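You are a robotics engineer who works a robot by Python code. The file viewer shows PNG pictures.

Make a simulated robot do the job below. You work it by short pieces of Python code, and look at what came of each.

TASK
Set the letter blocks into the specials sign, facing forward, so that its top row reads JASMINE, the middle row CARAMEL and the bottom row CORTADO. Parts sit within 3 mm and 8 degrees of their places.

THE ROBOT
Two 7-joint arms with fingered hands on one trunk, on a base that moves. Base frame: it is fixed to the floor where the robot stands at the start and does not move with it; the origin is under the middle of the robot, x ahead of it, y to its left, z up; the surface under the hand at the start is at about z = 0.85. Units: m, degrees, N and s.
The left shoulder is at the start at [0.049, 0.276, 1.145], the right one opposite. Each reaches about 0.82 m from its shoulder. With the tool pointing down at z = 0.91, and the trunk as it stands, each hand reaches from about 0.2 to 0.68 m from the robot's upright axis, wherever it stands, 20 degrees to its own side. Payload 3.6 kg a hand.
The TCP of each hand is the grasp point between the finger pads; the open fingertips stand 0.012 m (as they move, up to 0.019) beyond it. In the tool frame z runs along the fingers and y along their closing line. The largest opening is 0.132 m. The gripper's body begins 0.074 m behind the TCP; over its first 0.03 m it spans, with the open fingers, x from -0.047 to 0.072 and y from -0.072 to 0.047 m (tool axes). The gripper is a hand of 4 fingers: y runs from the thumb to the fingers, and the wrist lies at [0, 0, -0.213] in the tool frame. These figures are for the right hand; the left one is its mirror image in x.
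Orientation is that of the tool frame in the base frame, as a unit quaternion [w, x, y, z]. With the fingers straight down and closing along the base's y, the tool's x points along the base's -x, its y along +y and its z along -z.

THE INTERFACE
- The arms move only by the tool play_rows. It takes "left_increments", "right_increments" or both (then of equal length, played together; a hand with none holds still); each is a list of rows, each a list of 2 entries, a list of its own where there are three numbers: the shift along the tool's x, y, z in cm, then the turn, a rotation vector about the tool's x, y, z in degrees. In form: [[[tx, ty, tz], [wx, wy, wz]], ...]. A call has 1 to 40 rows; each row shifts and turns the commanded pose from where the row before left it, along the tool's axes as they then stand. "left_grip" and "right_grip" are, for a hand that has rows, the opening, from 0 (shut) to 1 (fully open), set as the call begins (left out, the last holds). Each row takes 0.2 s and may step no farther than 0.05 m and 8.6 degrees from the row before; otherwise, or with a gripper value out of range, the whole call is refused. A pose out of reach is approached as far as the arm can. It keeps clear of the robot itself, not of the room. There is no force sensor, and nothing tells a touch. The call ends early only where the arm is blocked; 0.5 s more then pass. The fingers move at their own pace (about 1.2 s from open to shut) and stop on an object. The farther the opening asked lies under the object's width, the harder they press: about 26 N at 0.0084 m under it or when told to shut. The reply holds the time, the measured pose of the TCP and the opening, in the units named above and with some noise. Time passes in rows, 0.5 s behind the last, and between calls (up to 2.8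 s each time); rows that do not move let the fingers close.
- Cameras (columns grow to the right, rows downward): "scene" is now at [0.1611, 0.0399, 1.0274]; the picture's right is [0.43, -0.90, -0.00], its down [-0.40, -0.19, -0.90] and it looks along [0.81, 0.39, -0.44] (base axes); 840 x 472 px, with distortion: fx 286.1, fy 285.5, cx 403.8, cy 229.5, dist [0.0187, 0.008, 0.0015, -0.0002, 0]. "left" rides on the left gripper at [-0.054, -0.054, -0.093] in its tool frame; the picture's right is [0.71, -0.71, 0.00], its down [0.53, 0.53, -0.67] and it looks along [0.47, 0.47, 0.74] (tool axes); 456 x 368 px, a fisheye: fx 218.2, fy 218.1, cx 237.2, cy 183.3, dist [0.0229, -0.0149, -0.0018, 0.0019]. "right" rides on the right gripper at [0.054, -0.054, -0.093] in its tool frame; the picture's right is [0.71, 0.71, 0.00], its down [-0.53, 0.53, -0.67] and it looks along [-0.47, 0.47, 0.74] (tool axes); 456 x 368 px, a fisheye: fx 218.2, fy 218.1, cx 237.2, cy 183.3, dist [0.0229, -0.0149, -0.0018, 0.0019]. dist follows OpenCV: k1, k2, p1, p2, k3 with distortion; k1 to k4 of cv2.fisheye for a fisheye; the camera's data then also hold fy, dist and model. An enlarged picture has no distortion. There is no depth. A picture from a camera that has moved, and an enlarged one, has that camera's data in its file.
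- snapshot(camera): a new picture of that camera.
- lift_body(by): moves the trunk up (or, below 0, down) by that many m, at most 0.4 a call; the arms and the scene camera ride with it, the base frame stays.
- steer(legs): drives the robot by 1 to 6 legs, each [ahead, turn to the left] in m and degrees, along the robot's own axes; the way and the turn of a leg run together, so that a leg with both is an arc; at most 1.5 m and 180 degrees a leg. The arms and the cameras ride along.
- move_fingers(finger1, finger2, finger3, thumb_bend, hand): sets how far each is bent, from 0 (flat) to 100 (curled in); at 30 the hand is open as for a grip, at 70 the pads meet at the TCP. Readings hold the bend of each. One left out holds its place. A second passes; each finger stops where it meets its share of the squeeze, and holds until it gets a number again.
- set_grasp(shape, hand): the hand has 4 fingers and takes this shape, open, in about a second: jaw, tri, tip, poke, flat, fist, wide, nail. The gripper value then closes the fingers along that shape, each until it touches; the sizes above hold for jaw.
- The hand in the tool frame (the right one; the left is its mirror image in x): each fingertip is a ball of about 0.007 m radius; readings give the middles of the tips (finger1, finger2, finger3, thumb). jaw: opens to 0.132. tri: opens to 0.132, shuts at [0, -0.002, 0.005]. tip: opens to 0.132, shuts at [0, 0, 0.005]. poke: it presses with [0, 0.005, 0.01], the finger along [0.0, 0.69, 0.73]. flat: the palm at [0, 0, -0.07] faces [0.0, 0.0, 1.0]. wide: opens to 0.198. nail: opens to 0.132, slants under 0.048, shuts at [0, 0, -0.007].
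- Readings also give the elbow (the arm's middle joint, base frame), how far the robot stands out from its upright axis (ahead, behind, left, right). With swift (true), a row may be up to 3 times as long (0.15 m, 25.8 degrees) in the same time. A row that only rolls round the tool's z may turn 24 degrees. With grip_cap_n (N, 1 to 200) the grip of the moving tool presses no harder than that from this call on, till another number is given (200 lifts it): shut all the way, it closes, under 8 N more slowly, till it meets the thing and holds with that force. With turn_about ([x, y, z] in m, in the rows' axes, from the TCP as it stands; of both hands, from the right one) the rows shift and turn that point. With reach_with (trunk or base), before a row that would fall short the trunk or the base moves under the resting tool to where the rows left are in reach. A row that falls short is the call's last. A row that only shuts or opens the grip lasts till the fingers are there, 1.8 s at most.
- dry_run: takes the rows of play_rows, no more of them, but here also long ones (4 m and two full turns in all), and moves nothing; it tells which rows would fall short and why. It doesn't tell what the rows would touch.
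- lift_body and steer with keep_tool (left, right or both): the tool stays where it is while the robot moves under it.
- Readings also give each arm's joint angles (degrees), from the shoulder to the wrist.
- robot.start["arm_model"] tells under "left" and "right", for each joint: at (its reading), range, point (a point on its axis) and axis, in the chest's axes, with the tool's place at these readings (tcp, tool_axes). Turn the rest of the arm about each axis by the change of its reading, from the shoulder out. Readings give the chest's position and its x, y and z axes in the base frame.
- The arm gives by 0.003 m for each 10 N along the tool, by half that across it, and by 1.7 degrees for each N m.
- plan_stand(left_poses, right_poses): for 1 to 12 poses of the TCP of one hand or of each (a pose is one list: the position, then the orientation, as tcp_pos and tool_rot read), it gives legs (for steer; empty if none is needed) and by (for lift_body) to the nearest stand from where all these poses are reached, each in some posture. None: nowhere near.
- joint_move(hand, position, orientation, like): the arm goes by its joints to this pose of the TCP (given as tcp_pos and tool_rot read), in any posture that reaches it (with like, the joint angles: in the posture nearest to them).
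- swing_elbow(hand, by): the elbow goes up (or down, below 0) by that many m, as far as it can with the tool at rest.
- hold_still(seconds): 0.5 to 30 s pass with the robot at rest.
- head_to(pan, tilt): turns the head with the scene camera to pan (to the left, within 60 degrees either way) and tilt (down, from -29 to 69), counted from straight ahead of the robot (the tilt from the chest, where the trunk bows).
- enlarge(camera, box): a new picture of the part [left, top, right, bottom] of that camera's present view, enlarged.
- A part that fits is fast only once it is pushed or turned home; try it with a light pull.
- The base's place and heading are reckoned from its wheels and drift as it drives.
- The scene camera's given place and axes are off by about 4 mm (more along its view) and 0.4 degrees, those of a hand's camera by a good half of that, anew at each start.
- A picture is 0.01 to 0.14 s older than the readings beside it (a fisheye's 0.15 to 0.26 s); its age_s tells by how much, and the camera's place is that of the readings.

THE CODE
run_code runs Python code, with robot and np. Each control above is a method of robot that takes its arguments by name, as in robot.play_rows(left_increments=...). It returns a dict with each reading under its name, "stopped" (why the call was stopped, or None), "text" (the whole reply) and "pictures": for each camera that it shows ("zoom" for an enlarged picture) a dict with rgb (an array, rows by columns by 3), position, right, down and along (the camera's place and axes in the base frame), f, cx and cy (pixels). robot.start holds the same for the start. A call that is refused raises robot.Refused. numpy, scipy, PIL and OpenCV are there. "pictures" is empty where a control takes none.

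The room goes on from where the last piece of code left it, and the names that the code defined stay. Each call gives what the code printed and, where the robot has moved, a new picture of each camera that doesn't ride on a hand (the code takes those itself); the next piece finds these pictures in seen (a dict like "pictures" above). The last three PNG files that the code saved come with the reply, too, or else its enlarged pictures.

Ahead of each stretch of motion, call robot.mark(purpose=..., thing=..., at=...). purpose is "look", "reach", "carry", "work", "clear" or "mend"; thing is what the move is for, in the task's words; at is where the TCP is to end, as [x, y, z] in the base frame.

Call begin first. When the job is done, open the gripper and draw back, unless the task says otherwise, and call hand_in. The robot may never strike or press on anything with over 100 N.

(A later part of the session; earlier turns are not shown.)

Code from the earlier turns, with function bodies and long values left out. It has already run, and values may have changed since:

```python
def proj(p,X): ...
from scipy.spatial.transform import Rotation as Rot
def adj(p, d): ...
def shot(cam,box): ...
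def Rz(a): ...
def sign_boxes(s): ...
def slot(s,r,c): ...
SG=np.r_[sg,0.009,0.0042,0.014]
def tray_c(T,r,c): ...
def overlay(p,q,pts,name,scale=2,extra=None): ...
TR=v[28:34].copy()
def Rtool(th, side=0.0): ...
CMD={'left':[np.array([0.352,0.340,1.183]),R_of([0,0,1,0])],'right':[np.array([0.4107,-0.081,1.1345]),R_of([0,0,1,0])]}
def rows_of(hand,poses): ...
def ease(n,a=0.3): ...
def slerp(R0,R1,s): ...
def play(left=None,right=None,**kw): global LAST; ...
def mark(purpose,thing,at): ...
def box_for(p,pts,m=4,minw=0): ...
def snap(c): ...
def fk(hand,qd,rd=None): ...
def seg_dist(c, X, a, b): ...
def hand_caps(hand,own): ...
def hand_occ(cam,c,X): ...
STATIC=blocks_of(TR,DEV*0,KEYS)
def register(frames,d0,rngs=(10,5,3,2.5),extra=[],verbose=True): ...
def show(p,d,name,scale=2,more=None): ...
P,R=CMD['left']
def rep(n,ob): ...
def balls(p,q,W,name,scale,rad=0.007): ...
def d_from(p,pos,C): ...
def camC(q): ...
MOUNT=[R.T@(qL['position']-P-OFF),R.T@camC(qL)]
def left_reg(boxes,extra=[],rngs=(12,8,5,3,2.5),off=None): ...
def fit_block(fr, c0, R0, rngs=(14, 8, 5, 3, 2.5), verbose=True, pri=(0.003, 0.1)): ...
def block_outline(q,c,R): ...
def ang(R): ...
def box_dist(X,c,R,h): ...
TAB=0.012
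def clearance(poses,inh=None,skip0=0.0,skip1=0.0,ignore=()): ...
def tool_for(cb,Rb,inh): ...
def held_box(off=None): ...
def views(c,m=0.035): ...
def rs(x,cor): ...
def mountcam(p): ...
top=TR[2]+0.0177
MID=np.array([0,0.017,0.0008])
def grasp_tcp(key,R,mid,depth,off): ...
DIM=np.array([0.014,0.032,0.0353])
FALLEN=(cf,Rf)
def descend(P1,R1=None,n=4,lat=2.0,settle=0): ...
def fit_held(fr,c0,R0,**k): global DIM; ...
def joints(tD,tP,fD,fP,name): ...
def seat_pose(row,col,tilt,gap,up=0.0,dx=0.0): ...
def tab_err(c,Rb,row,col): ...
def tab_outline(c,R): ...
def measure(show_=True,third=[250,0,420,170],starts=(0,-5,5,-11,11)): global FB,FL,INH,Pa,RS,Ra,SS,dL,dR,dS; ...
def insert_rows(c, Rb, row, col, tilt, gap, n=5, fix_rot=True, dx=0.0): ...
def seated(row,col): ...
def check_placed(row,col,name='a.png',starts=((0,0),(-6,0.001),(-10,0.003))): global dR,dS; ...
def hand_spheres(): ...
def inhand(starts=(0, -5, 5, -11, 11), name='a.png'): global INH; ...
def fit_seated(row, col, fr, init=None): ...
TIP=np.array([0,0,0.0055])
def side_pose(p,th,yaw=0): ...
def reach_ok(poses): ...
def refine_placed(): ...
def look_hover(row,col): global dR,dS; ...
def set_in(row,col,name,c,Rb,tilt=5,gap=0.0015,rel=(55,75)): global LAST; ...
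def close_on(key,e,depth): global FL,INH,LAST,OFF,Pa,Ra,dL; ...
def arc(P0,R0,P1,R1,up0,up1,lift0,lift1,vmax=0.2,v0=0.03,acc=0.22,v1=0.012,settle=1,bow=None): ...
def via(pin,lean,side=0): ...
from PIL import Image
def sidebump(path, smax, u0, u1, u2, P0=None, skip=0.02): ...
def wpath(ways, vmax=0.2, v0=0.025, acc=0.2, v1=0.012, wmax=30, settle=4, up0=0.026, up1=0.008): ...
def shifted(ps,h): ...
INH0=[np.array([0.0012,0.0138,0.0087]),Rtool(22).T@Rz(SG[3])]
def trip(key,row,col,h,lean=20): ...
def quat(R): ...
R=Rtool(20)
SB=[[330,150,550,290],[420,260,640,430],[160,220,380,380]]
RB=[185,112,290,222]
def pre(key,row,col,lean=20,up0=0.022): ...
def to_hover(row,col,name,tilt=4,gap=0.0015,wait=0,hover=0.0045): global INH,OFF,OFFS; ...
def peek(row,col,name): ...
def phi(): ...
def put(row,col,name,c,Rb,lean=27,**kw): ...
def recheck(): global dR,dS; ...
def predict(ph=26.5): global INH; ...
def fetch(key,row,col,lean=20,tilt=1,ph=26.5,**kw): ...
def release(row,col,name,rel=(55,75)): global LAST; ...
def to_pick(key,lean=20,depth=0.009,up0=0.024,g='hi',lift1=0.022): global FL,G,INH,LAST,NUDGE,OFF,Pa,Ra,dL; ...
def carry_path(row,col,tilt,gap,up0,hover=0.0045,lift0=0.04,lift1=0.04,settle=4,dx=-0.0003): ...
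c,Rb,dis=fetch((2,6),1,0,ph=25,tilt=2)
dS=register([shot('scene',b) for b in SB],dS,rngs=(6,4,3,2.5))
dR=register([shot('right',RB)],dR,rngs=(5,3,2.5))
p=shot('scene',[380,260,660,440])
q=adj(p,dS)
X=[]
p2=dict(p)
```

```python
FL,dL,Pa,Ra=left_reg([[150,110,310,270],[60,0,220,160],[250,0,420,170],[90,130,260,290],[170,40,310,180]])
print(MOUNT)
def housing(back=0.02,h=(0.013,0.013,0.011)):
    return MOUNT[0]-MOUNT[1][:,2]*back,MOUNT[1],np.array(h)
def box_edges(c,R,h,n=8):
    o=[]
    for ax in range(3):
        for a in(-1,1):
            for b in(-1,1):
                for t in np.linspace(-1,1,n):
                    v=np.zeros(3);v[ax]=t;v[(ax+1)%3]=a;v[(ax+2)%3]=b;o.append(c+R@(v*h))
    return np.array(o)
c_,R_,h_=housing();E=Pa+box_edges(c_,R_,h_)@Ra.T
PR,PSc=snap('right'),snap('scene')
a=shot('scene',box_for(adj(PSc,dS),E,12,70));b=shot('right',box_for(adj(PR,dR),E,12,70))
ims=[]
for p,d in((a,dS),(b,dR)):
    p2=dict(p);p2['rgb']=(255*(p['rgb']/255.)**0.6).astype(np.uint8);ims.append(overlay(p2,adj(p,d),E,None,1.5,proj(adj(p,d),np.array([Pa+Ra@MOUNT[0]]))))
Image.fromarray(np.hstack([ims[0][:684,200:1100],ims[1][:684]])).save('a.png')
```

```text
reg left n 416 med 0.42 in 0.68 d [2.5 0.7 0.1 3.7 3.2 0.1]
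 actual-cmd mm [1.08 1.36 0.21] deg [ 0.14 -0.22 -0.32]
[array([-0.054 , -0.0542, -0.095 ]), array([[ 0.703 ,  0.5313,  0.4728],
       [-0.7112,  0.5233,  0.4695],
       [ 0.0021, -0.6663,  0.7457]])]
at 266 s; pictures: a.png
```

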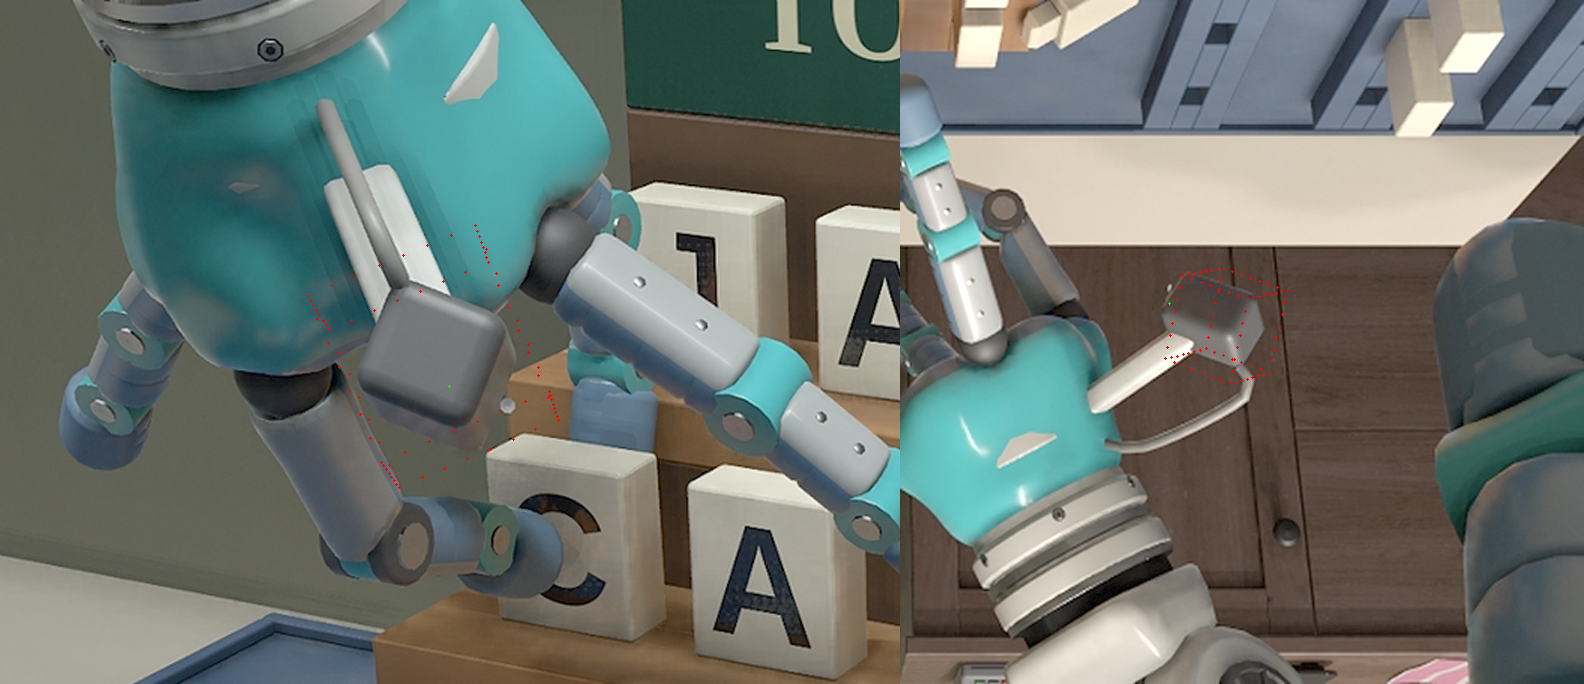

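```python
OFF=np.array([0.0004,0.0012,0.0002]);RT=0.8722
cF,RF=STATIC['fallen'];pf=cF+RF[:,2]*0.009
def railpt(r_,y,dx,dz):
    o=tray_c(TR,r_,(0.451-y)/0.06);return np.array([o[0]+dx,o[1],RT+dz])
def chain(r_,y,al,key,tilt=3):
    P0,R0=CMD['left'];pl=railpt(r_,y,-0.018,0.008);s=tray_c(TR,*key);ps=np.array([s[0],s[1],RT+0.030]);z=np.array([0,0,1.]);ln=-(90-al)+tilt
    Rn=Rtool(20);Pg=np.array([s[0],s[1],top-0.009])-Rn@MID
    Rb=Rz(SG[3])@Rot.from_rotvec([0,np.radians(-4),0]).as_matrix();Pf,Rf=tool_for(slot(SG,0,0)+Rb[:,2]*0.02,Rb,INH0)
    return [(P0+z*0.03,R0),side_pose(pf+[-0.025,0,0.05],30),side_pose(pf,30),side_pose(pf+[-0.015,0,0.04],30),side_pose([0.48,0.22,0.95],15),side_pose(pl+z*0.03,0),side_pose(pl,-1.4),side_pose(pl,al/2),side_pose(pl,al),side_pose(pl+z*0.03,al),
      side_pose((pl+ps)/2+z*0.045,(al+ln)/2),side_pose(ps+z*0.02,ln),side_pose(ps,ln),side_pose(ps+z*0.04,ln),(Pg+z*0.03,Rn),(Pg,Rn),(Pg+z*0.05,Rn),(Pf+z*0.05,Rf),(Pf,Rf)]
for r_,y,key in [(2,0.12,(2,6)),(2,0.10,(2,6)),(2,0.10,(1,6)),(2,0.10,(2,7)),(1,0.10,(1,6)),(1,0.12,(1,5)),(1,0.12,(1,6)),(1,0.10,(1,7))]:
    for al in (45,50,55,60):
        d=robot.dry_run(left_increments=rows_of('left',chain(r_,y,al,key)))['text'].split('\n')[0]
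        print(r_,y,key,al,d[:170])
```

```text
2 0.12 (2, 6) 45 left hand would fall short: row 12, 13, 14 (row 12: the arm is stretched; short by 0.004 m and 5.0 degrees; another posture of the arm reaches the last pose; with reach_w
2 0.12 (2, 6) 50 left hand would fall short: row 13 (row 13: the arm is stretched; short by 0.017 m and 1.0 degrees; another posture of the arm reaches the last pose; with reach_with the 
2 0.12 (2, 6) 55 every row is in reach
2 0.12 (2, 6) 60 every row is in reach
2 0.1 (2, 6) 45 left hand would fall short: row 12, 13, 14 (row 12: the arm is stretched; short by 0.003 m and 5.0 degrees; another posture of the arm reaches the last pose; with reach_w
2 0.1 (2, 6) 50 left hand would fall short: row 13 (row 13: the arm is stretched; short by 0.017 m and 1.0 degrees; another posture of the arm reaches the last pose; with reach_with the 
2 0.1 (2, 6) 55 every row is in reach
2 0.1 (2, 6) 60 every row is in reach
2 0.1 (1, 6) 45 every row is in reach
2 0.1 (1, 6) 50 every row is in reach
2 0.1 (1, 6) 55 every row is in reach
2 0.1 (1, 6) 60 every row is in reach
2 0.1 (2, 7) 45 left hand would fall short: row 12, 13, 14, 15 (row 12: the arm is stretched; short by 0.01 m and 10.0 degrees; another posture of the arm reaches the last pose; with rea
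2 0.1 (2, 7) 50 left hand would fall short: row 12, 13, 14 (row 12: the arm is stretched; short by 0.006 m and 6.0 degrees; another posture of the arm reaches the last pose; with reach_w
2 0.1 (2, 7) 55 left hand would fall short: row 13, 14 (row 13: the arm is stretched; short by 0.02 m and 2.0 degrees; another posture of the arm reaches the last pose; with reach_with t
2 0.1 (2, 7) 60 every row is in reach
1 0.1 (1, 6) 45 every row is in reach
1 0.1 (1, 6) 50 every row is in reach
1 0.1 (1, 6) 55 every row is in reach
1 0.1 (1, 6) 60 every row is in reach
1 0.12 (1, 5) 45 every row is in reach
1 0.12 (1, 5) 50 every row is in reach
1 0.12 (1, 5) 55 every row is in reach
1 0.12 (1, 5) 60 every row is in reach
1 0.12 (1, 6) 45 every row is in reach
1 0.12 (1, 6) 50 every row is in reach
1 0.12 (1, 6) 55 every row is in reach
1 0.12 (1, 6) 60 every row is in reach
1 0.1 (1, 7) 45 every row is in reach
1 0.1 (1, 7) 50 every row is in reach
1 0.1 (1, 7) 55 every row is in reach
1 0.1 (1, 7) 60 every row is in reach
at 266 s; pictures: scene
```

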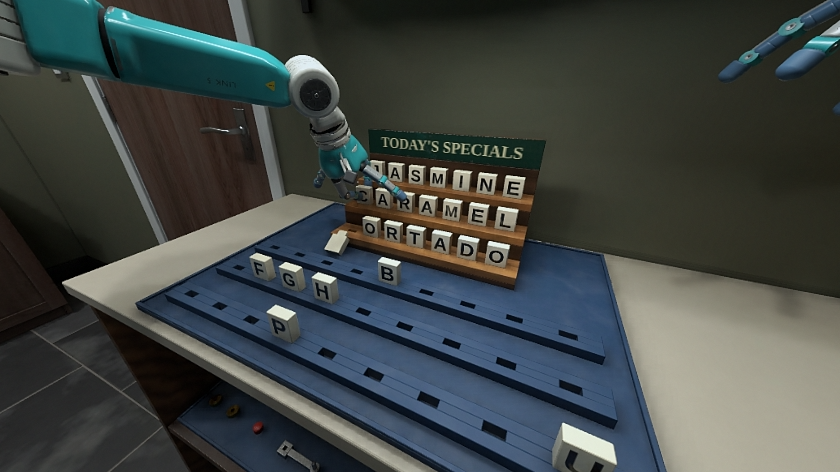

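```python
def tray_boxes():
    R=Rz(TR[3]);B=[]
    for r_ in range(3):
        o=tray_c(TR,r_,4);B.append((('rail',r_),np.array([o[0],o[1],RT-0.01]),R,np.array([0.016,0.273,0.01])))
    B.append(('floor',np.array([0.53,0.21,0.849]),R,np.array([0.245,0.305,0.01])))
    B.append(('rim',np.array([0.288,0.21,0.856]),R,np.array([0.005,0.305,0.01])))
    B.append(('table',np.array([0.55,0.1,0.80]),R,np.array([0.295,0.55,0.05])))
    return B
TIPS={5:(0.097,-0.011),30:(0.073,0.005),35:(0.0655,0.007),55:(0.0315,0.005),57:(0.0283,0.006),60:(0.0235,0.006),70:(0.007,0.005),75:(0.0,0.001),80:(-0.006,-0.003),92:(-0.018,-0.017)}
FJ={}   # measured joints of curled fingers: bend -> (PIP, DIP, tip)
def finger_pts(b):
    if b in FJ: return FJ[b]
    ks=sorted(TIPS);rr=np.interp(b,ks,[TIPS[k][0] for k in ks]);tz=np.interp(b,ks,[TIPS[k][1] for k in ks]);xs=[-0.022,-0.007,0.003,0.007,0.030,0.037,0.073,0.097]
    pr=np.interp(rr,xs,[.026,.031,.034,.0354,.050,.053,.0594,.0674]);pz=np.interp(rr,xs,[-.033,-.0325,-.032,-.032,-.036,-.036,-.039,-.046]);da=np.radians(np.interp(rr,xs,[65,50,45,44,42,40,-12,-39]))
    return np.array([pr,pz]),np.array([rr+0.0195*np.sin(da),tz-0.0195*np.cos(da)]),np.array([rr,tz])
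def spheres(bend):
    S=[];z=np.array([0,0,1.])
    for nm,b,u in zip(('f1','f2','f3','th'),bend,np.array([[-1,0,0],[0,1,0],[1,0,0],[0,-1,0.]])):
        Pp,D,T=[u*a[0]+z*a[1] for a in finger_pts(b)];B=u*0.036-z*0.072
        S+=[(B+(Pp-B)*t,0.009,nm) for t in np.linspace(0,1,5)]+[(Pp+(D-Pp)*t,0.0075,nm) for t in(0.33,0.66,1)]+[(D+(T-D)*t,0.0075,nm) for t in(0.33,0.66,1)]
    S+=[(np.array([-.061,-.061,-.106]),0.02,'cam'),(np.array([0,0,-0.105]),0.047,'palm'),(np.array([0,0,-0.15]),0.04,'neck'),(np.array([0,0,-0.213]),0.065,'wrist')]
    return np.array([s[0] for s in S]),np.array([s[1] for s in S]),[s[2] for s in S]
def block_pts():
    return np.array([[a*DIM[0]/2,b*DIM[1]/2,c*DIM[2]/2] for a in(-1,1) for b in(-1,0,1) for c in(-1,0,1)]+[[a*.0038,b*.009,-DIM[2]/2-TAB+0.001] for a in(-1,1) for b in(-1,1)])
def clear2(poses,bend,inh=None,ignore=(),start=None,extra=[],skip0=0,skip1=0,top_n=4):
    boxes=[(k,c,R,DIM/2) for k,(c,R) in STATIC.items()]+[(('sign',i),c,R,np.array(h)) for i,(c,R,h) in enumerate(sign_boxes(SG))]+tray_boxes()+list(extra)
    boxes=[b for b in boxes if b[0] not in ignore];Sx,Sr,nm=spheres(bend);pts=[start or CMD['left']]+list(poses);best={}
    if inh is not None: Gp=inh[0]+block_pts()@inh[1].T
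    for i,((p0,r0),(p1,r1)) in enumerate(zip(pts,pts[1:])):
        for t in(0.34,0.67,1):
            p=p0+(p1-p0)*t;Rr=slerp(r0,r1,t)
            if np.linalg.norm(p-pts[0][0])<skip0 or np.linalg.norm(p-pts[-1][0])<skip1: continue
            p=p+OFF
            for k,c,R,h in boxes:
                d=box_dist(p+Sx@Rr.T,c,R,h)-Sr
                for j in np.where(d<0.02)[0]:
                    kk=(nm[j],k)
                    if d[j]<best.get(kk,(1,))[0]: best[kk]=(round(float(d[j]),4),i)
                if inh is not None:
                    d=box_dist(p+Gp@Rr.T,c,R,h).min();kk=('block',k)
                    if d<min(0.02,best.get(kk,(1,))[0]): best[kk]=(round(float(d),4),i)
    return sorted([(v[0],k,v[1]) for k,v in best.items()],key=lambda a:a[0])[:top_n]
R30=Rtool(30);hv=side_pose(pf-R30[:,2]*0.035,30)
path=arc(*CMD['left'],*hv,0.024,0.006,0.015,0.03,v0=0.03,acc=0.22,settle=0)
P0=CMD['left'][0];path=[(p+[0.0008*(np.linalg.norm(p-P0)<0.035),0,0],Q) for p,Q in path]
print(len(path),clear2(path,(3,55,3,75),skip0=0.03),reach_ok(path+[side_pose(pf,30)]))
for b in [(3,55,3,75),(30,45,30,80),(55,35,55,92)]: print(b,clear2([hv],b,start=hv))
print(clear2([side_pose(pf,30)],(55,35,55,92),start=hv,top_n=8),pf)
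```

```text
9 [(0.017, ('f2', ('s', 1, 0)), 2)] (True, 'every row is in reach')
(3, 55, 3, 75) []
(30, 45, 30, 80) []
(55, 35, 55, 92) []
[(0.0035, ('f1', 'floor'), 0), (0.0035, ('f3', 'floor'), 0), (0.0076, ('th', 'fallen'), 0), (0.0079, ('th', ('rail', 2)), 0), (0.008, ('f1', 'fallen'), 0), (0.008, ('f3', 'fallen'), 0), (0.0086, ('cam', (1, 3)), 0), (0.0112, ('f2', ('sign', 0)), 0)] [0.5196 0.3504 0.8696]
at 266 s; pictures: scene
```

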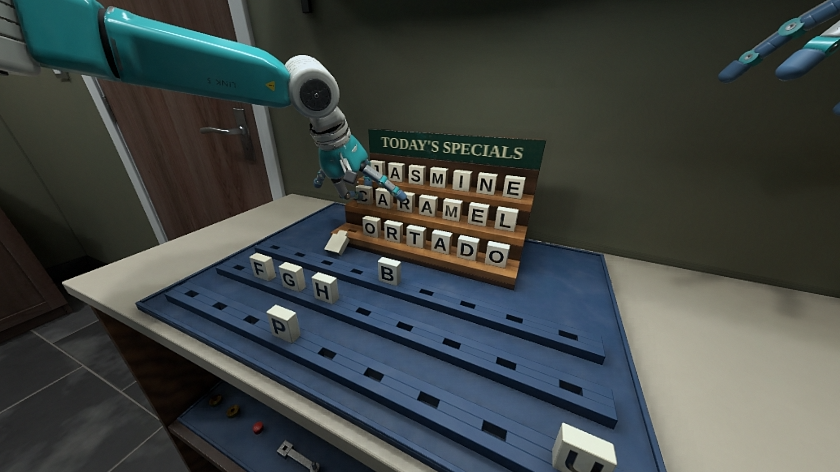

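```python
mark('mend','fallen letter block C',side_pose(pf,30)[0])
r=play(path);assert not r['stopped']
r=robot.move_fingers(finger1=55,finger2=35,finger3=55,thumb_bend=92,hand='left');LAST=r
print(r['left_bend'],r['left_fingertips'],r['left_joint angles'])
recheck()
P,R=CMD['left'];Sx,Sr,nm=spheres((55,35,55,92));E=P+OFF+Sx[:44]@R.T
PR,PSc=snap('right'),snap('scene')
a=shot('scene',box_for(adj(PSc,dS),np.r_[E,[cF]],14,70));b=shot('right',box_for(adj(PR,dR),np.r_[E,[cF]],6,60))
ims=[]
for p,d in((a,dS),(b,dR)):
    p2=dict(p);p2['rgb']=(255*(p['rgb']/255.)**0.6).astype(np.uint8);ims.append(overlay(p2,adj(p,d),E,None,1.5))
print([i.shape for i in ims])
Image.fromarray(np.hstack([ims[0][:684,100:1160],ims[1][:684]])).save('a.png')
Image.fromarray((255*(snap('left')['rgb']/255.)**0.7).astype(np.uint8)).resize((912,736)).save('b.png')
```

```text
left t 268.2 stopped None read-cmd mm [ 2.2 -0.1  0.2] deg [-0.15 -0.15 -0.17]
[16.0, 46.0, 16.0, 94.0] [[-0.0858, -0.0001, -0.0024], [-0.0001, 0.0448, 0.0071], [0.0857, -0.0004, -0.002], [0.0001, 0.0176, -0.0185]] [51.0, 72.2, -69.6, 111.2, -132.4, 55.2, -116.7]
Traceback (most recent call last):
  File "code131", line 5, in <module>
    recheck()
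    ~~~~~~~^^
  File "code99", line 4, in recheck
    dS=register([shot('scene',b) for b in SB],dS,rngs=(6,4,3,2.5),verbose=False);dR=register([shot('right',RB)],dR,rngs=(5,3,2.5),verbose=False)
  File "code27", line 29, in register
    q=adj(p,d);ids,U,Ax,K,X,T,N,vb,Xs,Ts,vs=scene_samples(q,STATIC,SG)
                                            ~~~~~~~~~~~~~^^^^^^^^^^^^^
  File "code11", line 112, in scene_samples
    X,T,N=block_pts(np.array([blocks[k][0] for k in ids]),np.array([blocks[k][1] for k in ids]),DIM,RAD,cam,U,Ax,K)
          ~~~~~~~~~^^^^^^^^^^^^^^^^^^^^^^^^^^^^^^^^^^^^^^^^^^^^^^^^^^^^^^^^^^^^^^^^^^^^^^^^^^^^^^^^^^^^^^^^^^^^^^^^
TypeError: block_pts() takes 0 positional arguments but 8 were given
at 269 s; pictures: scene, 1648_zoom.png, 1649_zoom.png, 1650_zoom.png
```

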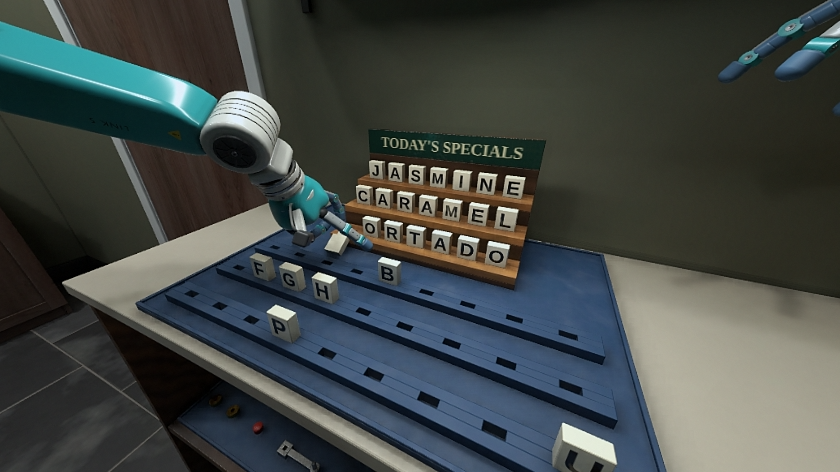

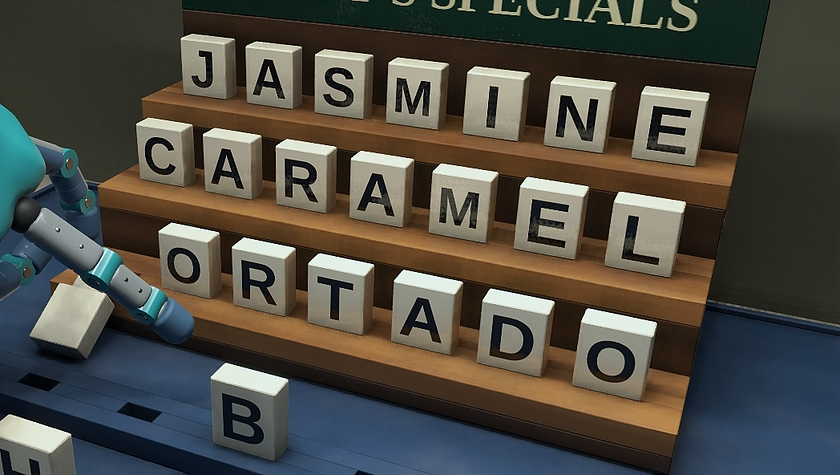

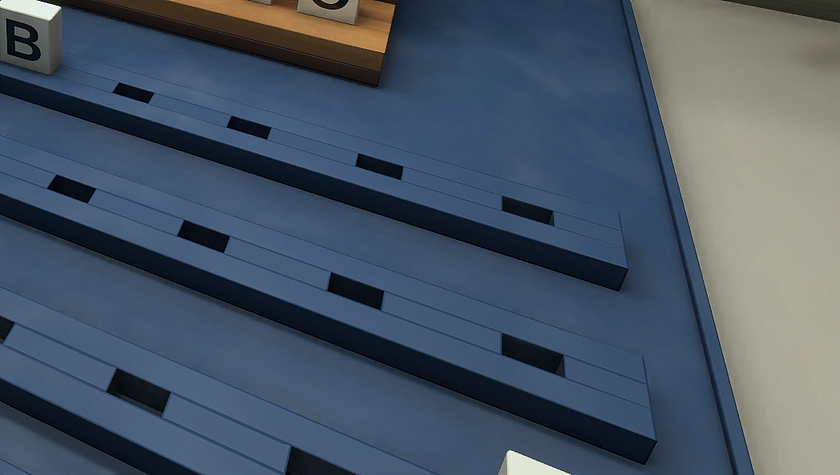

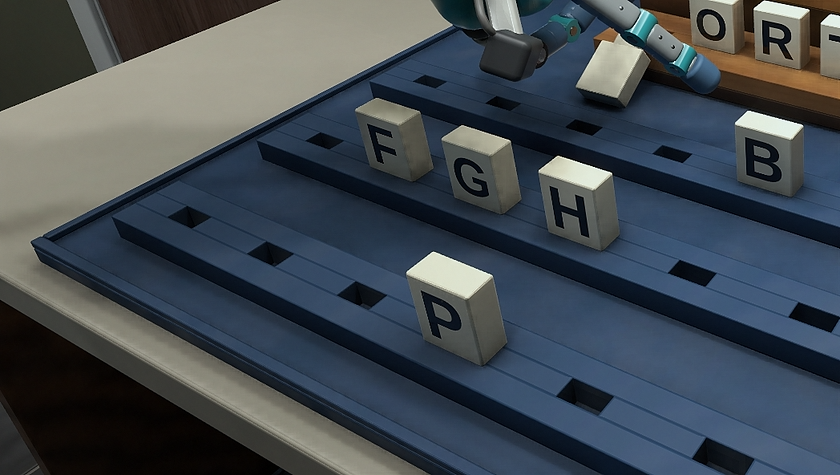

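```python
import linecache,ast,collections
defs=collections.defaultdict(list)
for k in list(linecache.cache):
    if k.startswith('code') and k[4:].isdigit():
        src_=''.join(linecache.getlines(k))
        try: t=ast.parse(src_)
        except Exception: continue
        for n in t.body:
            if isinstance(n,ast.FunctionDef): defs[n.name].append((int(k[4:]),ast.get_source_segment(src_,n)))
print({k:sorted(a for a,_ in v) for k,v in defs.items() if len(v)>1 and max(a for a,_ in v)>=72})
held_pts=block_pts
exec([s for a,s in sorted(defs['block_pts']) if a<100][-1],globals())
exec(sorted(defs['clear2'])[-1][1].replace('block_pts()','held_pts()'),globals())
print([a for a in dir(robot) if not a.startswith('_')])
r=robot.snapshot(camera='left');print({k:v for k,v in r.items() if k!='pictures'})
Image.fromarray((255*(r['pictures']['left']['rgb']/255.)**0.7).astype(np.uint8)).resize((912,736)).save('b.png')
```

```text
{'block_pts': [11, 130], 'carry_path': [58, 120], 'peek': [60, 90], 'to_pick': [63, 66, 96, 112, 114], 'to_hover': [63, 66, 89], 'fetch': [95, 99]}
['Refused', 'start']
{'stopped': None, 'text': 'taken', 'taken': ''}
at 269 s; pictures: b.png
```

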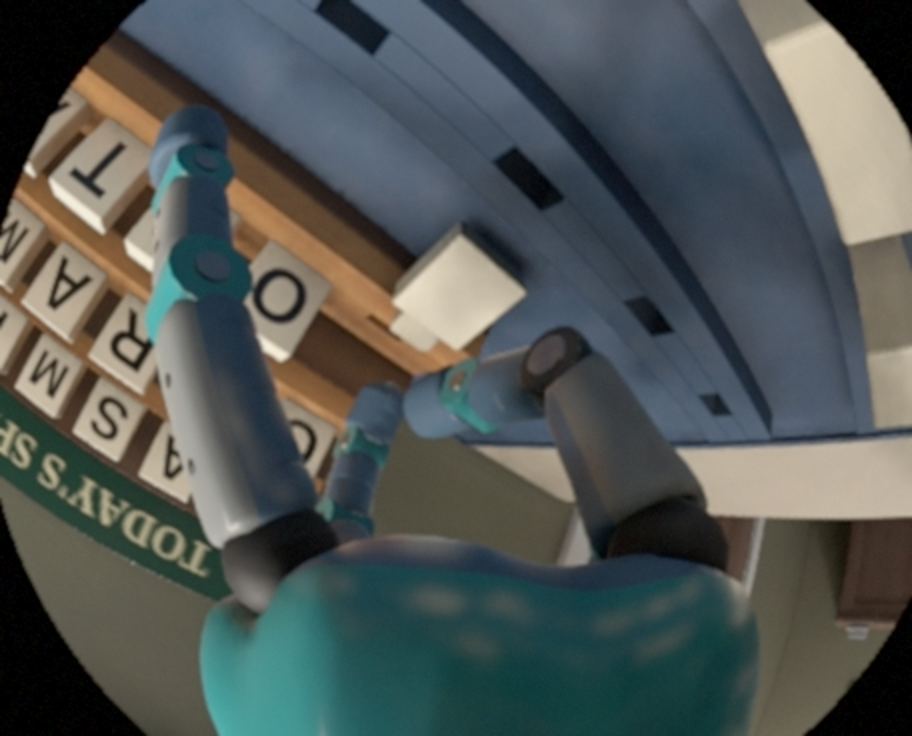

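```python
recheck()
FL,dL,Pa,Ra=left_reg([[150,80,310,240],[40,20,200,180],[20,110,180,270],[170,0,330,140]])
cF,RF=STATIC.pop('fallen')
RS,SS=views(cF);FB=shot('left',[180,100,280,190])
c,Rb,n=fit_held([(FB,dL),(RS,dR),(SS,dS)],cF,RF,rngs=(8,6,4,3,2.5),pri=(.001,.03))
print((c-cF)*1000,Rot.from_matrix(Rb@RF.T).as_rotvec(degrees=True),n);STATIC['fallen']=(cF,RF)
P,R=CMD['left'];Sx,Sr,nm=spheres((16,46,16,92));E=Pa+Sx[:44]@Ra.T
PR,PSc=snap('right'),snap('scene')
b=shot('right',box_for(adj(PR,dR),np.r_[E[11:22],E[33:44],[cF]],8,50))
ims=[]
for p,d in((FB,dL),(b,dR)):
    p2=dict(p);p2['rgb']=(255*(p['rgb']/255.)**0.6).astype(np.uint8);ims.append(overlay(p2,adj(p,d),E,None,2,proj(adj(p,d),block_outline(adj(p,d),c,Rb))))
print([i.shape for i in ims]);h=min(i.shape[0] for i in ims)
Image.fromarray(np.hstack([i[:h] for i in ims])).save('a.png')
```

```text
seated (1, 0) [-0.   0.4 -0.5] [ 0.2 -0.2 -0.6] 90
 reg left n 353 med 0.38 in 0.71 d [ 1.9  0.7 -1.2 -0.5  2.4 -1.7]
 actual-cmd mm [ 1.37  0.85 -0.26] deg [ 0.27 -0.13 -0.17]
 block fit [('left', 99, 78, 0.25), ('right', 74, 56, 0.22), ('scene', 88, 59, 0.51)]
[-0.0355  0.2859 -0.5511] [-0.4342 -0.8052 -1.152 ] 193
[(912, 912, 3), (912, 912, 3)]
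at 269 s; pictures: a.png
```

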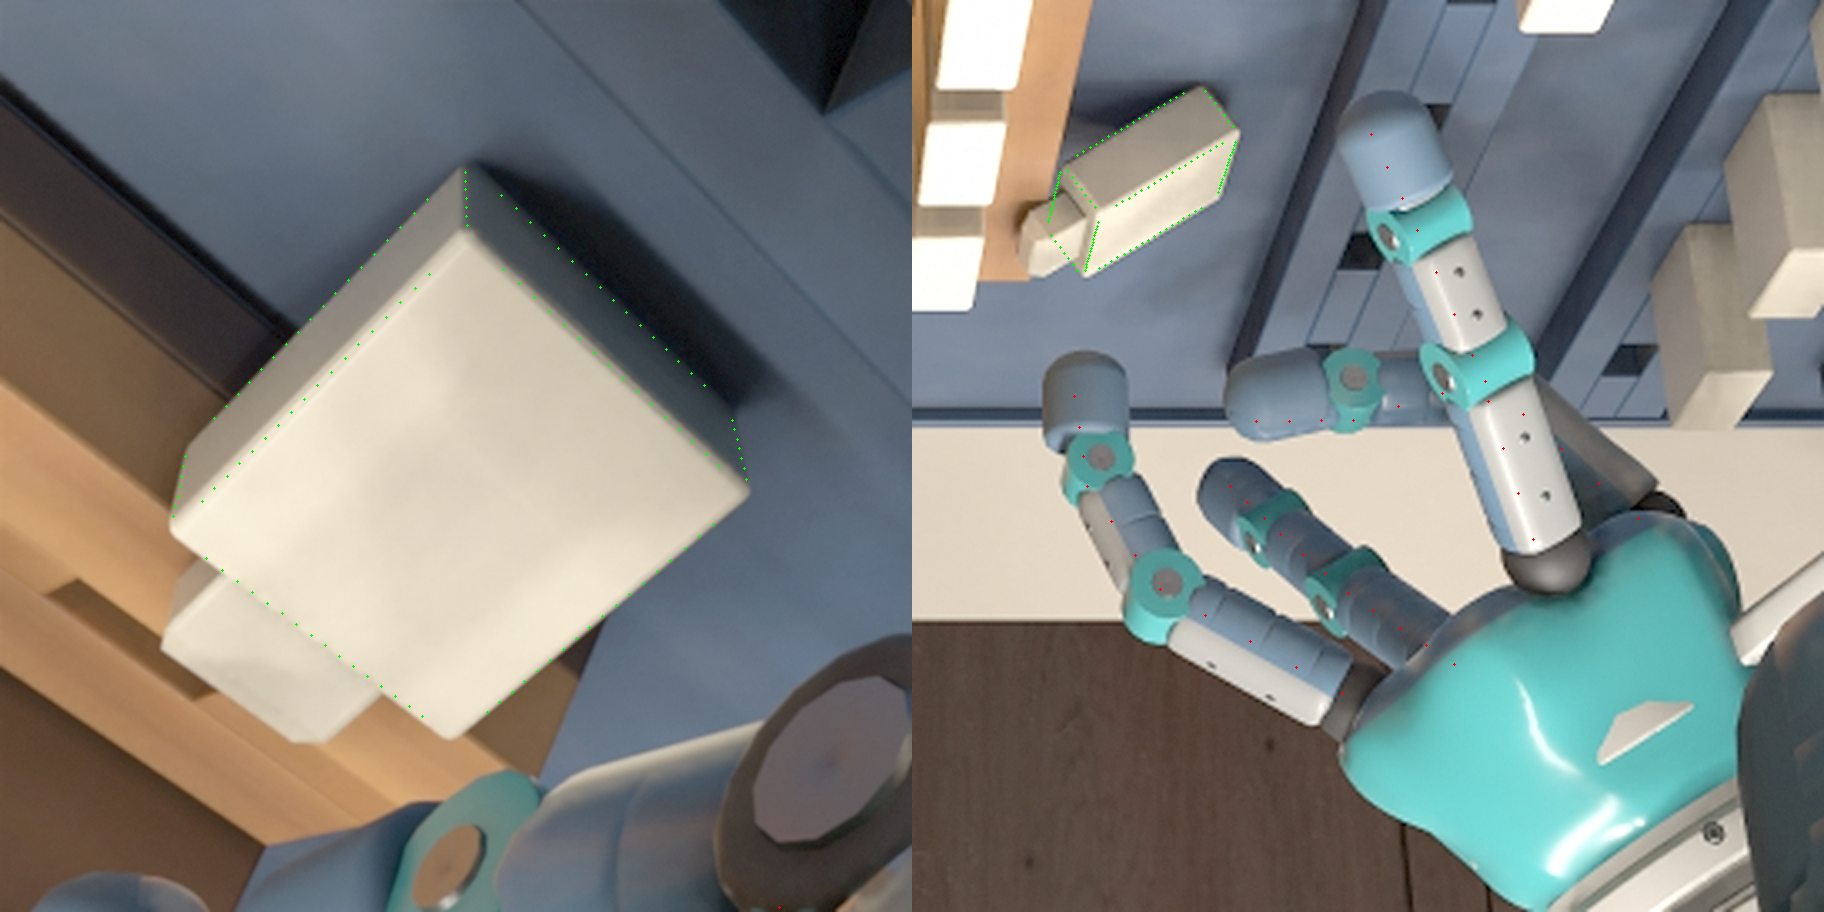

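```python
cF2=(c+cF)/2;RF2=slerp(RF,Rb,0.5);STATIC['fallen']=(cF2,RF2);OFF=Pa-CMD['left'][0]
pf=cF2+RF2[:,2]*0.0085+RF2[:,0]*0.0005;print(pf)
tgt=side_pose(pf,30);P0,R0=CMD['left'];mid=side_pose(pf-R30[:,2]*0.018,30)
ps=[(P0+(mid[0]-P0)*s,R30) for s in ease(5,0.45)]
for b in [(16,46,16,92),(35,40,35,92),(55,35,55,92)]: print(b,clear2(ps,b))
r=play(ps,grip_cap_n=20);print(r['left_bend'],r['left_fingertips'])
```

```text
[0.5197 0.3506 0.8699]
(16, 46, 16, 92) [(0.0158, ('f2', 'fallen'), 4), (0.0188, ('f2', ('sign', 0)), 4)]
(35, 40, 35, 92) [(0.0177, ('f1', 'floor'), 4), (0.0177, ('f3', 'floor'), 4), (0.0184, ('f1', ('rail', 2)), 4), (0.0184, ('f3', ('rail', 2)), 4)]
(55, 35, 55, 92) [(0.0121, ('f1', 'fallen'), 4), (0.0121, ('f3', 'fallen'), 4), (0.0184, ('f1', ('rail', 2)), 4), (0.0184, ('f3', ('rail', 2)), 4)]
left t 271.0 stopped None read-cmd mm [ 2.1 -1.5  0.7] deg [-0.15 -0.15 -0.17]
[42.0, 35.0, 42.0, 96.0] [[-0.0501, 0.0004, 0.0111], [0.0005, 0.0644, 0.0052], [0.0496, 0.0001, 0.0106], [-0.0004, 0.0195, -0.0233]]
at 271 s; pictures: scene
```

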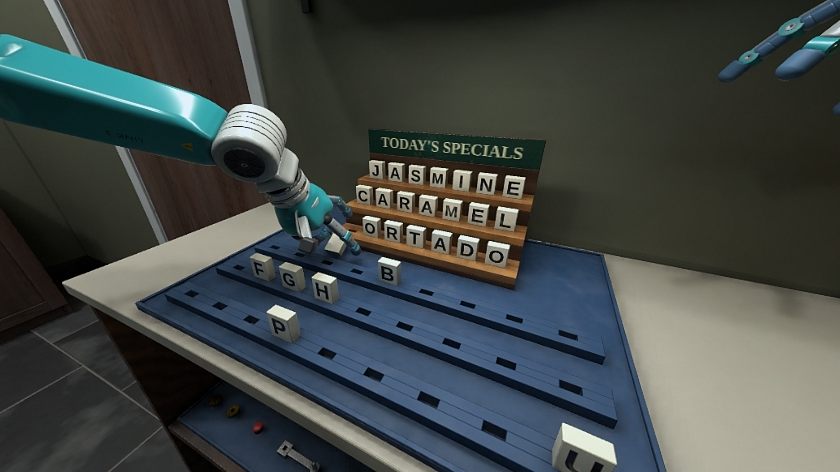

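```python
P0,R0=CMD['left']
ps=[(P0+(tgt[0]-P0)*s,R30) for s in ease(7,0.5)]+[tgt]*1
r=play(ps,grip_cap_n=6);print(r['left_bend'],r['left_fingertips'])
def look_side(bend,cb,Rb0,name='a.png',box=[170,95,290,215]):
    global FL,dL,Pa,Ra,FB,RS,SS
    FB=shot('left',box);P,R=CMD['left'];Sx,Sr,nm=spheres(bend);E=Pa+Sx[:44]@Ra.T
    PR,PSc=snap('right'),snap('scene')
    RS=shot('right',box_for(adj(PR,dR),np.r_[E[14:22],E[37:44],[cb]],10,50));SS=shot('scene',box_for(adj(PSc,dS),np.r_[E[6:11],E[28:33],[cb]],14,70))
    ims=[]
    for p,d in((FB,dL),(RS,dR),(SS,dS)):
        p2=dict(p);p2['rgb']=(255*(p['rgb']/255.)**0.6).astype(np.uint8);ims.append(overlay(p2,adj(p,d),E,None,1.4,proj(adj(p,d),block_outline(adj(p,d),cb,Rb0))))
    h=min(i.shape[0] for i in ims);w=ims[2].shape[1]
    Image.fromarray(np.hstack([ims[0][:h],ims[1][:h],ims[2][:h,max(0,w//2-340):w//2+340]])).save(name)
FL,dL,Pa,Ra=left_reg([[150,80,310,240],[40,20,200,180],[20,110,180,270],[170,0,330,140]])
print('pinch - goal',(Pa+Ra@TIP-pf)*1000)
look_side((55,35,55,92),cF2,RF2)
```

```text
left t 273.0 stopped None read-cmd mm [ 1.  -0.7  1.4] deg [ 0.17 -0.16 -0.09]
[46.0, 35.0, 43.0, 93.0] [[-0.0442, -0.0002, 0.0096], [0.0005, 0.0644, 0.0052], [0.0487, -0.0001, 0.0111], [0.0006, 0.0192, -0.0269]]
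 reg left n 272 med 0.43 in 0.66 d [ 0.7 -0.4 -2.1 -2.6  8.3  0.1]
 actual-cmd mm [-0.49  0.95  0.71] deg [ 0.48 -0.25  0.08]
pinch - goal [-1.8344  0.1404  0.9887]
at 273 s; pictures: scene, a.png
```

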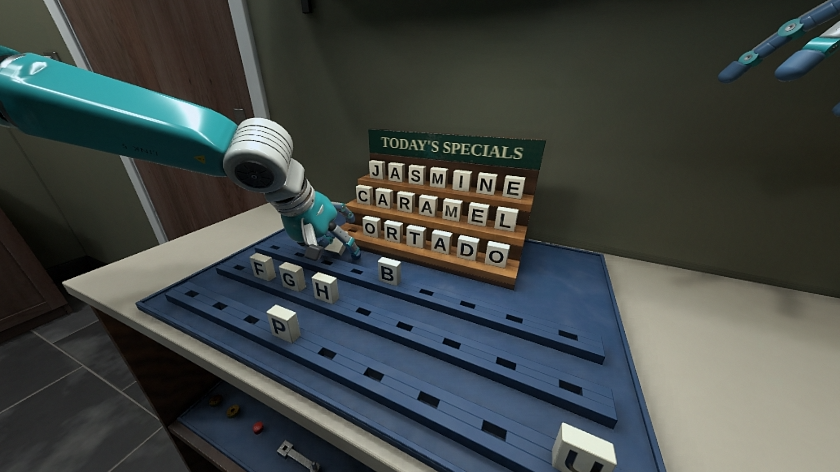

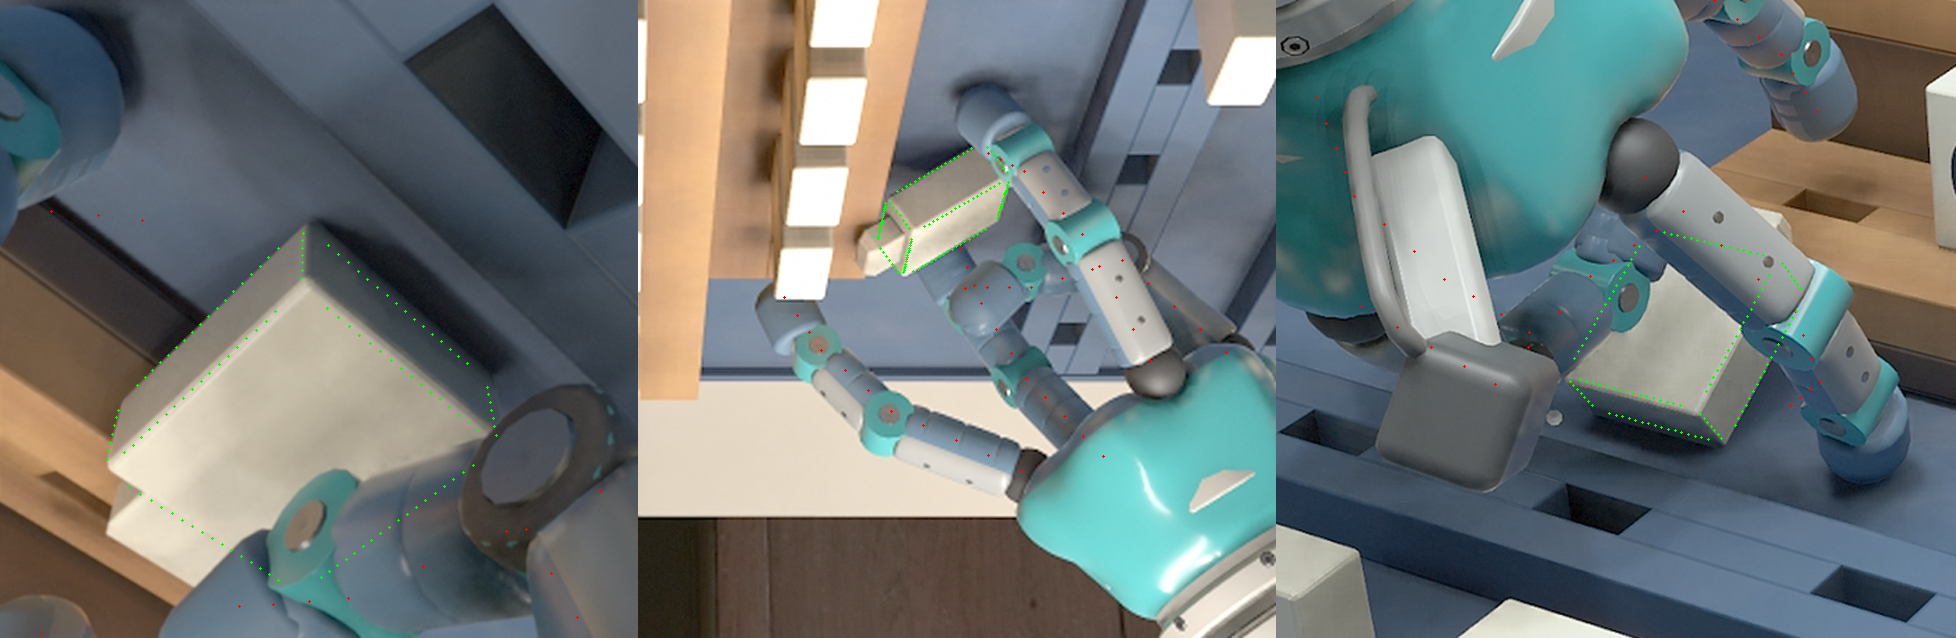

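```python
r=robot.move_fingers(finger1=55,finger3=55,hand='left');LAST=r
print(r['clock'],r['left_bend'],r['left_fingertips'],(np.array(r['left_tcp_pos'])-CMD['left'][0])*1000)
FL,dL,Pa,Ra=left_reg([[150,80,310,240],[40,20,200,180],[20,110,180,270],[170,0,330,140]])
print('pinch - goal',(Pa+Ra@TIP-pf)*1000)
look_side((55,35,55,92),cF2,RF2)
```

```text
274.3 [46.0, 35.0, 43.0, 93.0] [[-0.0442, -0.0002, 0.0096], [0.0005, 0.0644, 0.0052], [0.0494, -0.0005, 0.0092], [-0.0001, 0.0176, -0.0274]] [ 0.9822 -0.7378  1.1373]
 reg left n 272 med 0.41 in 0.66 d [ 2.8 -0.3 -3.7 -4.   8.6 -0.4]
 actual-cmd mm [-0.54  0.89  0.35] deg [ 0.3  -0.21  0.1 ]
pinch - goal [-1.8939  0.0709  0.6231]
at 274 s; pictures: scene, a.png
```

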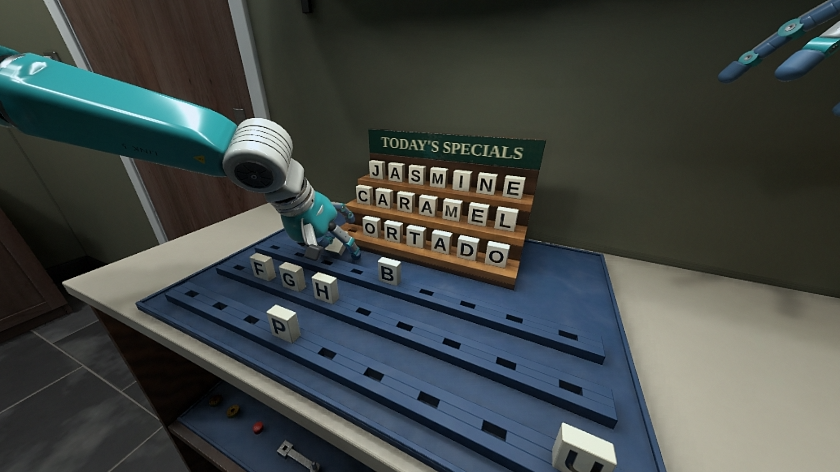

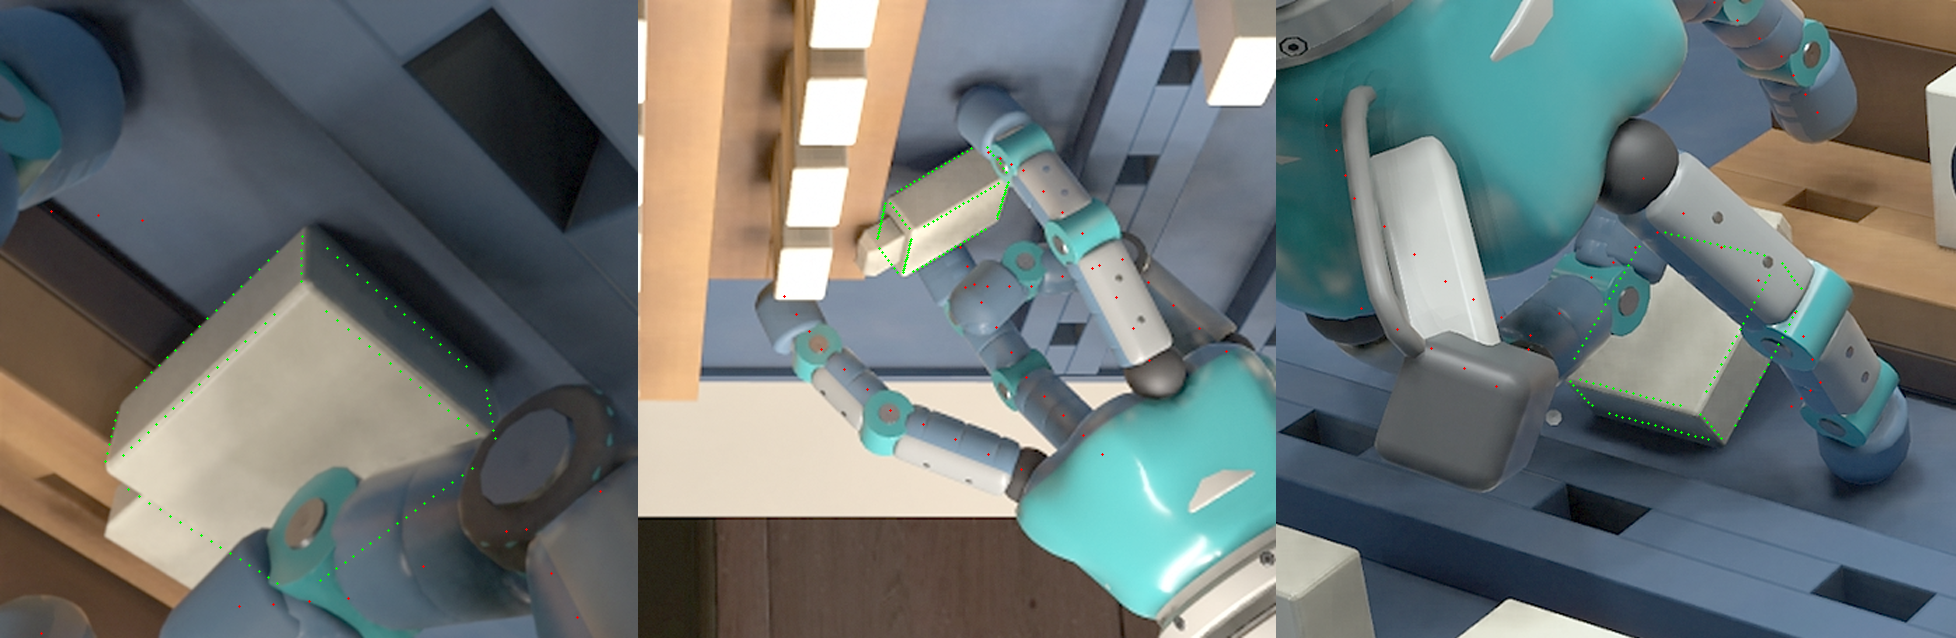

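```python
P0,R0=CMD['left'];up=P0+np.array([0,0,0.004])
r=play([(P0+[0,0,0.0022],R0),(up,R0)]);print(r['left_bend'],r['left_fingertips'])
if min(r['left_bend'][0],r['left_bend'][2])<52:
    r=robot.move_fingers(finger1=57,finger3=57,hand='left');LAST=r
    print(r['clock'],r['left_bend'],r['left_fingertips'],(np.array(r['left_tcp_pos'])-CMD['left'][0])*1000)
FL,dL,Pa,Ra=left_reg([[150,80,310,240],[40,20,200,180],[20,110,180,270],[170,0,330,140]])
print('pinch - goal',(Pa+Ra@TIP-pf)*1000)
look_side((57,35,57,92),cF2,RF2)
```

```text
left t 275.2 stopped None read-cmd mm [ 1.7 -0.8  0.2] deg [-0.15 -0.15 -0.17]
[46.0, 35.0, 43.0, 96.0] [[-0.0442, -0.0002, 0.0096], [0.0005, 0.0644, 0.0052], [0.0494, -0.0005, 0.0092], [-0.0002, 0.019, -0.0257]]
276.1 [49.0, 35.0, 48.0, 93.0] [[-0.0402, -0.0002, 0.0107], [0.0005, 0.0644, 0.0052], [0.041, 0.0001, 0.01], [-0.0005, 0.0189, -0.0284]] [ 1.6822 -1.0378  0.1373]
 reg left n 279 med 0.4 in 0.72 d [ 2.1  0.6 -3.   0.6  6.1 -0.7]
 actual-cmd mm [ 0.03  1.02 -0.36] deg [ 0.17 -0.01 -0.08]
pinch - goal [-1.3326  0.1737  3.9092]
at 276 s; pictures: scene, a.png
```

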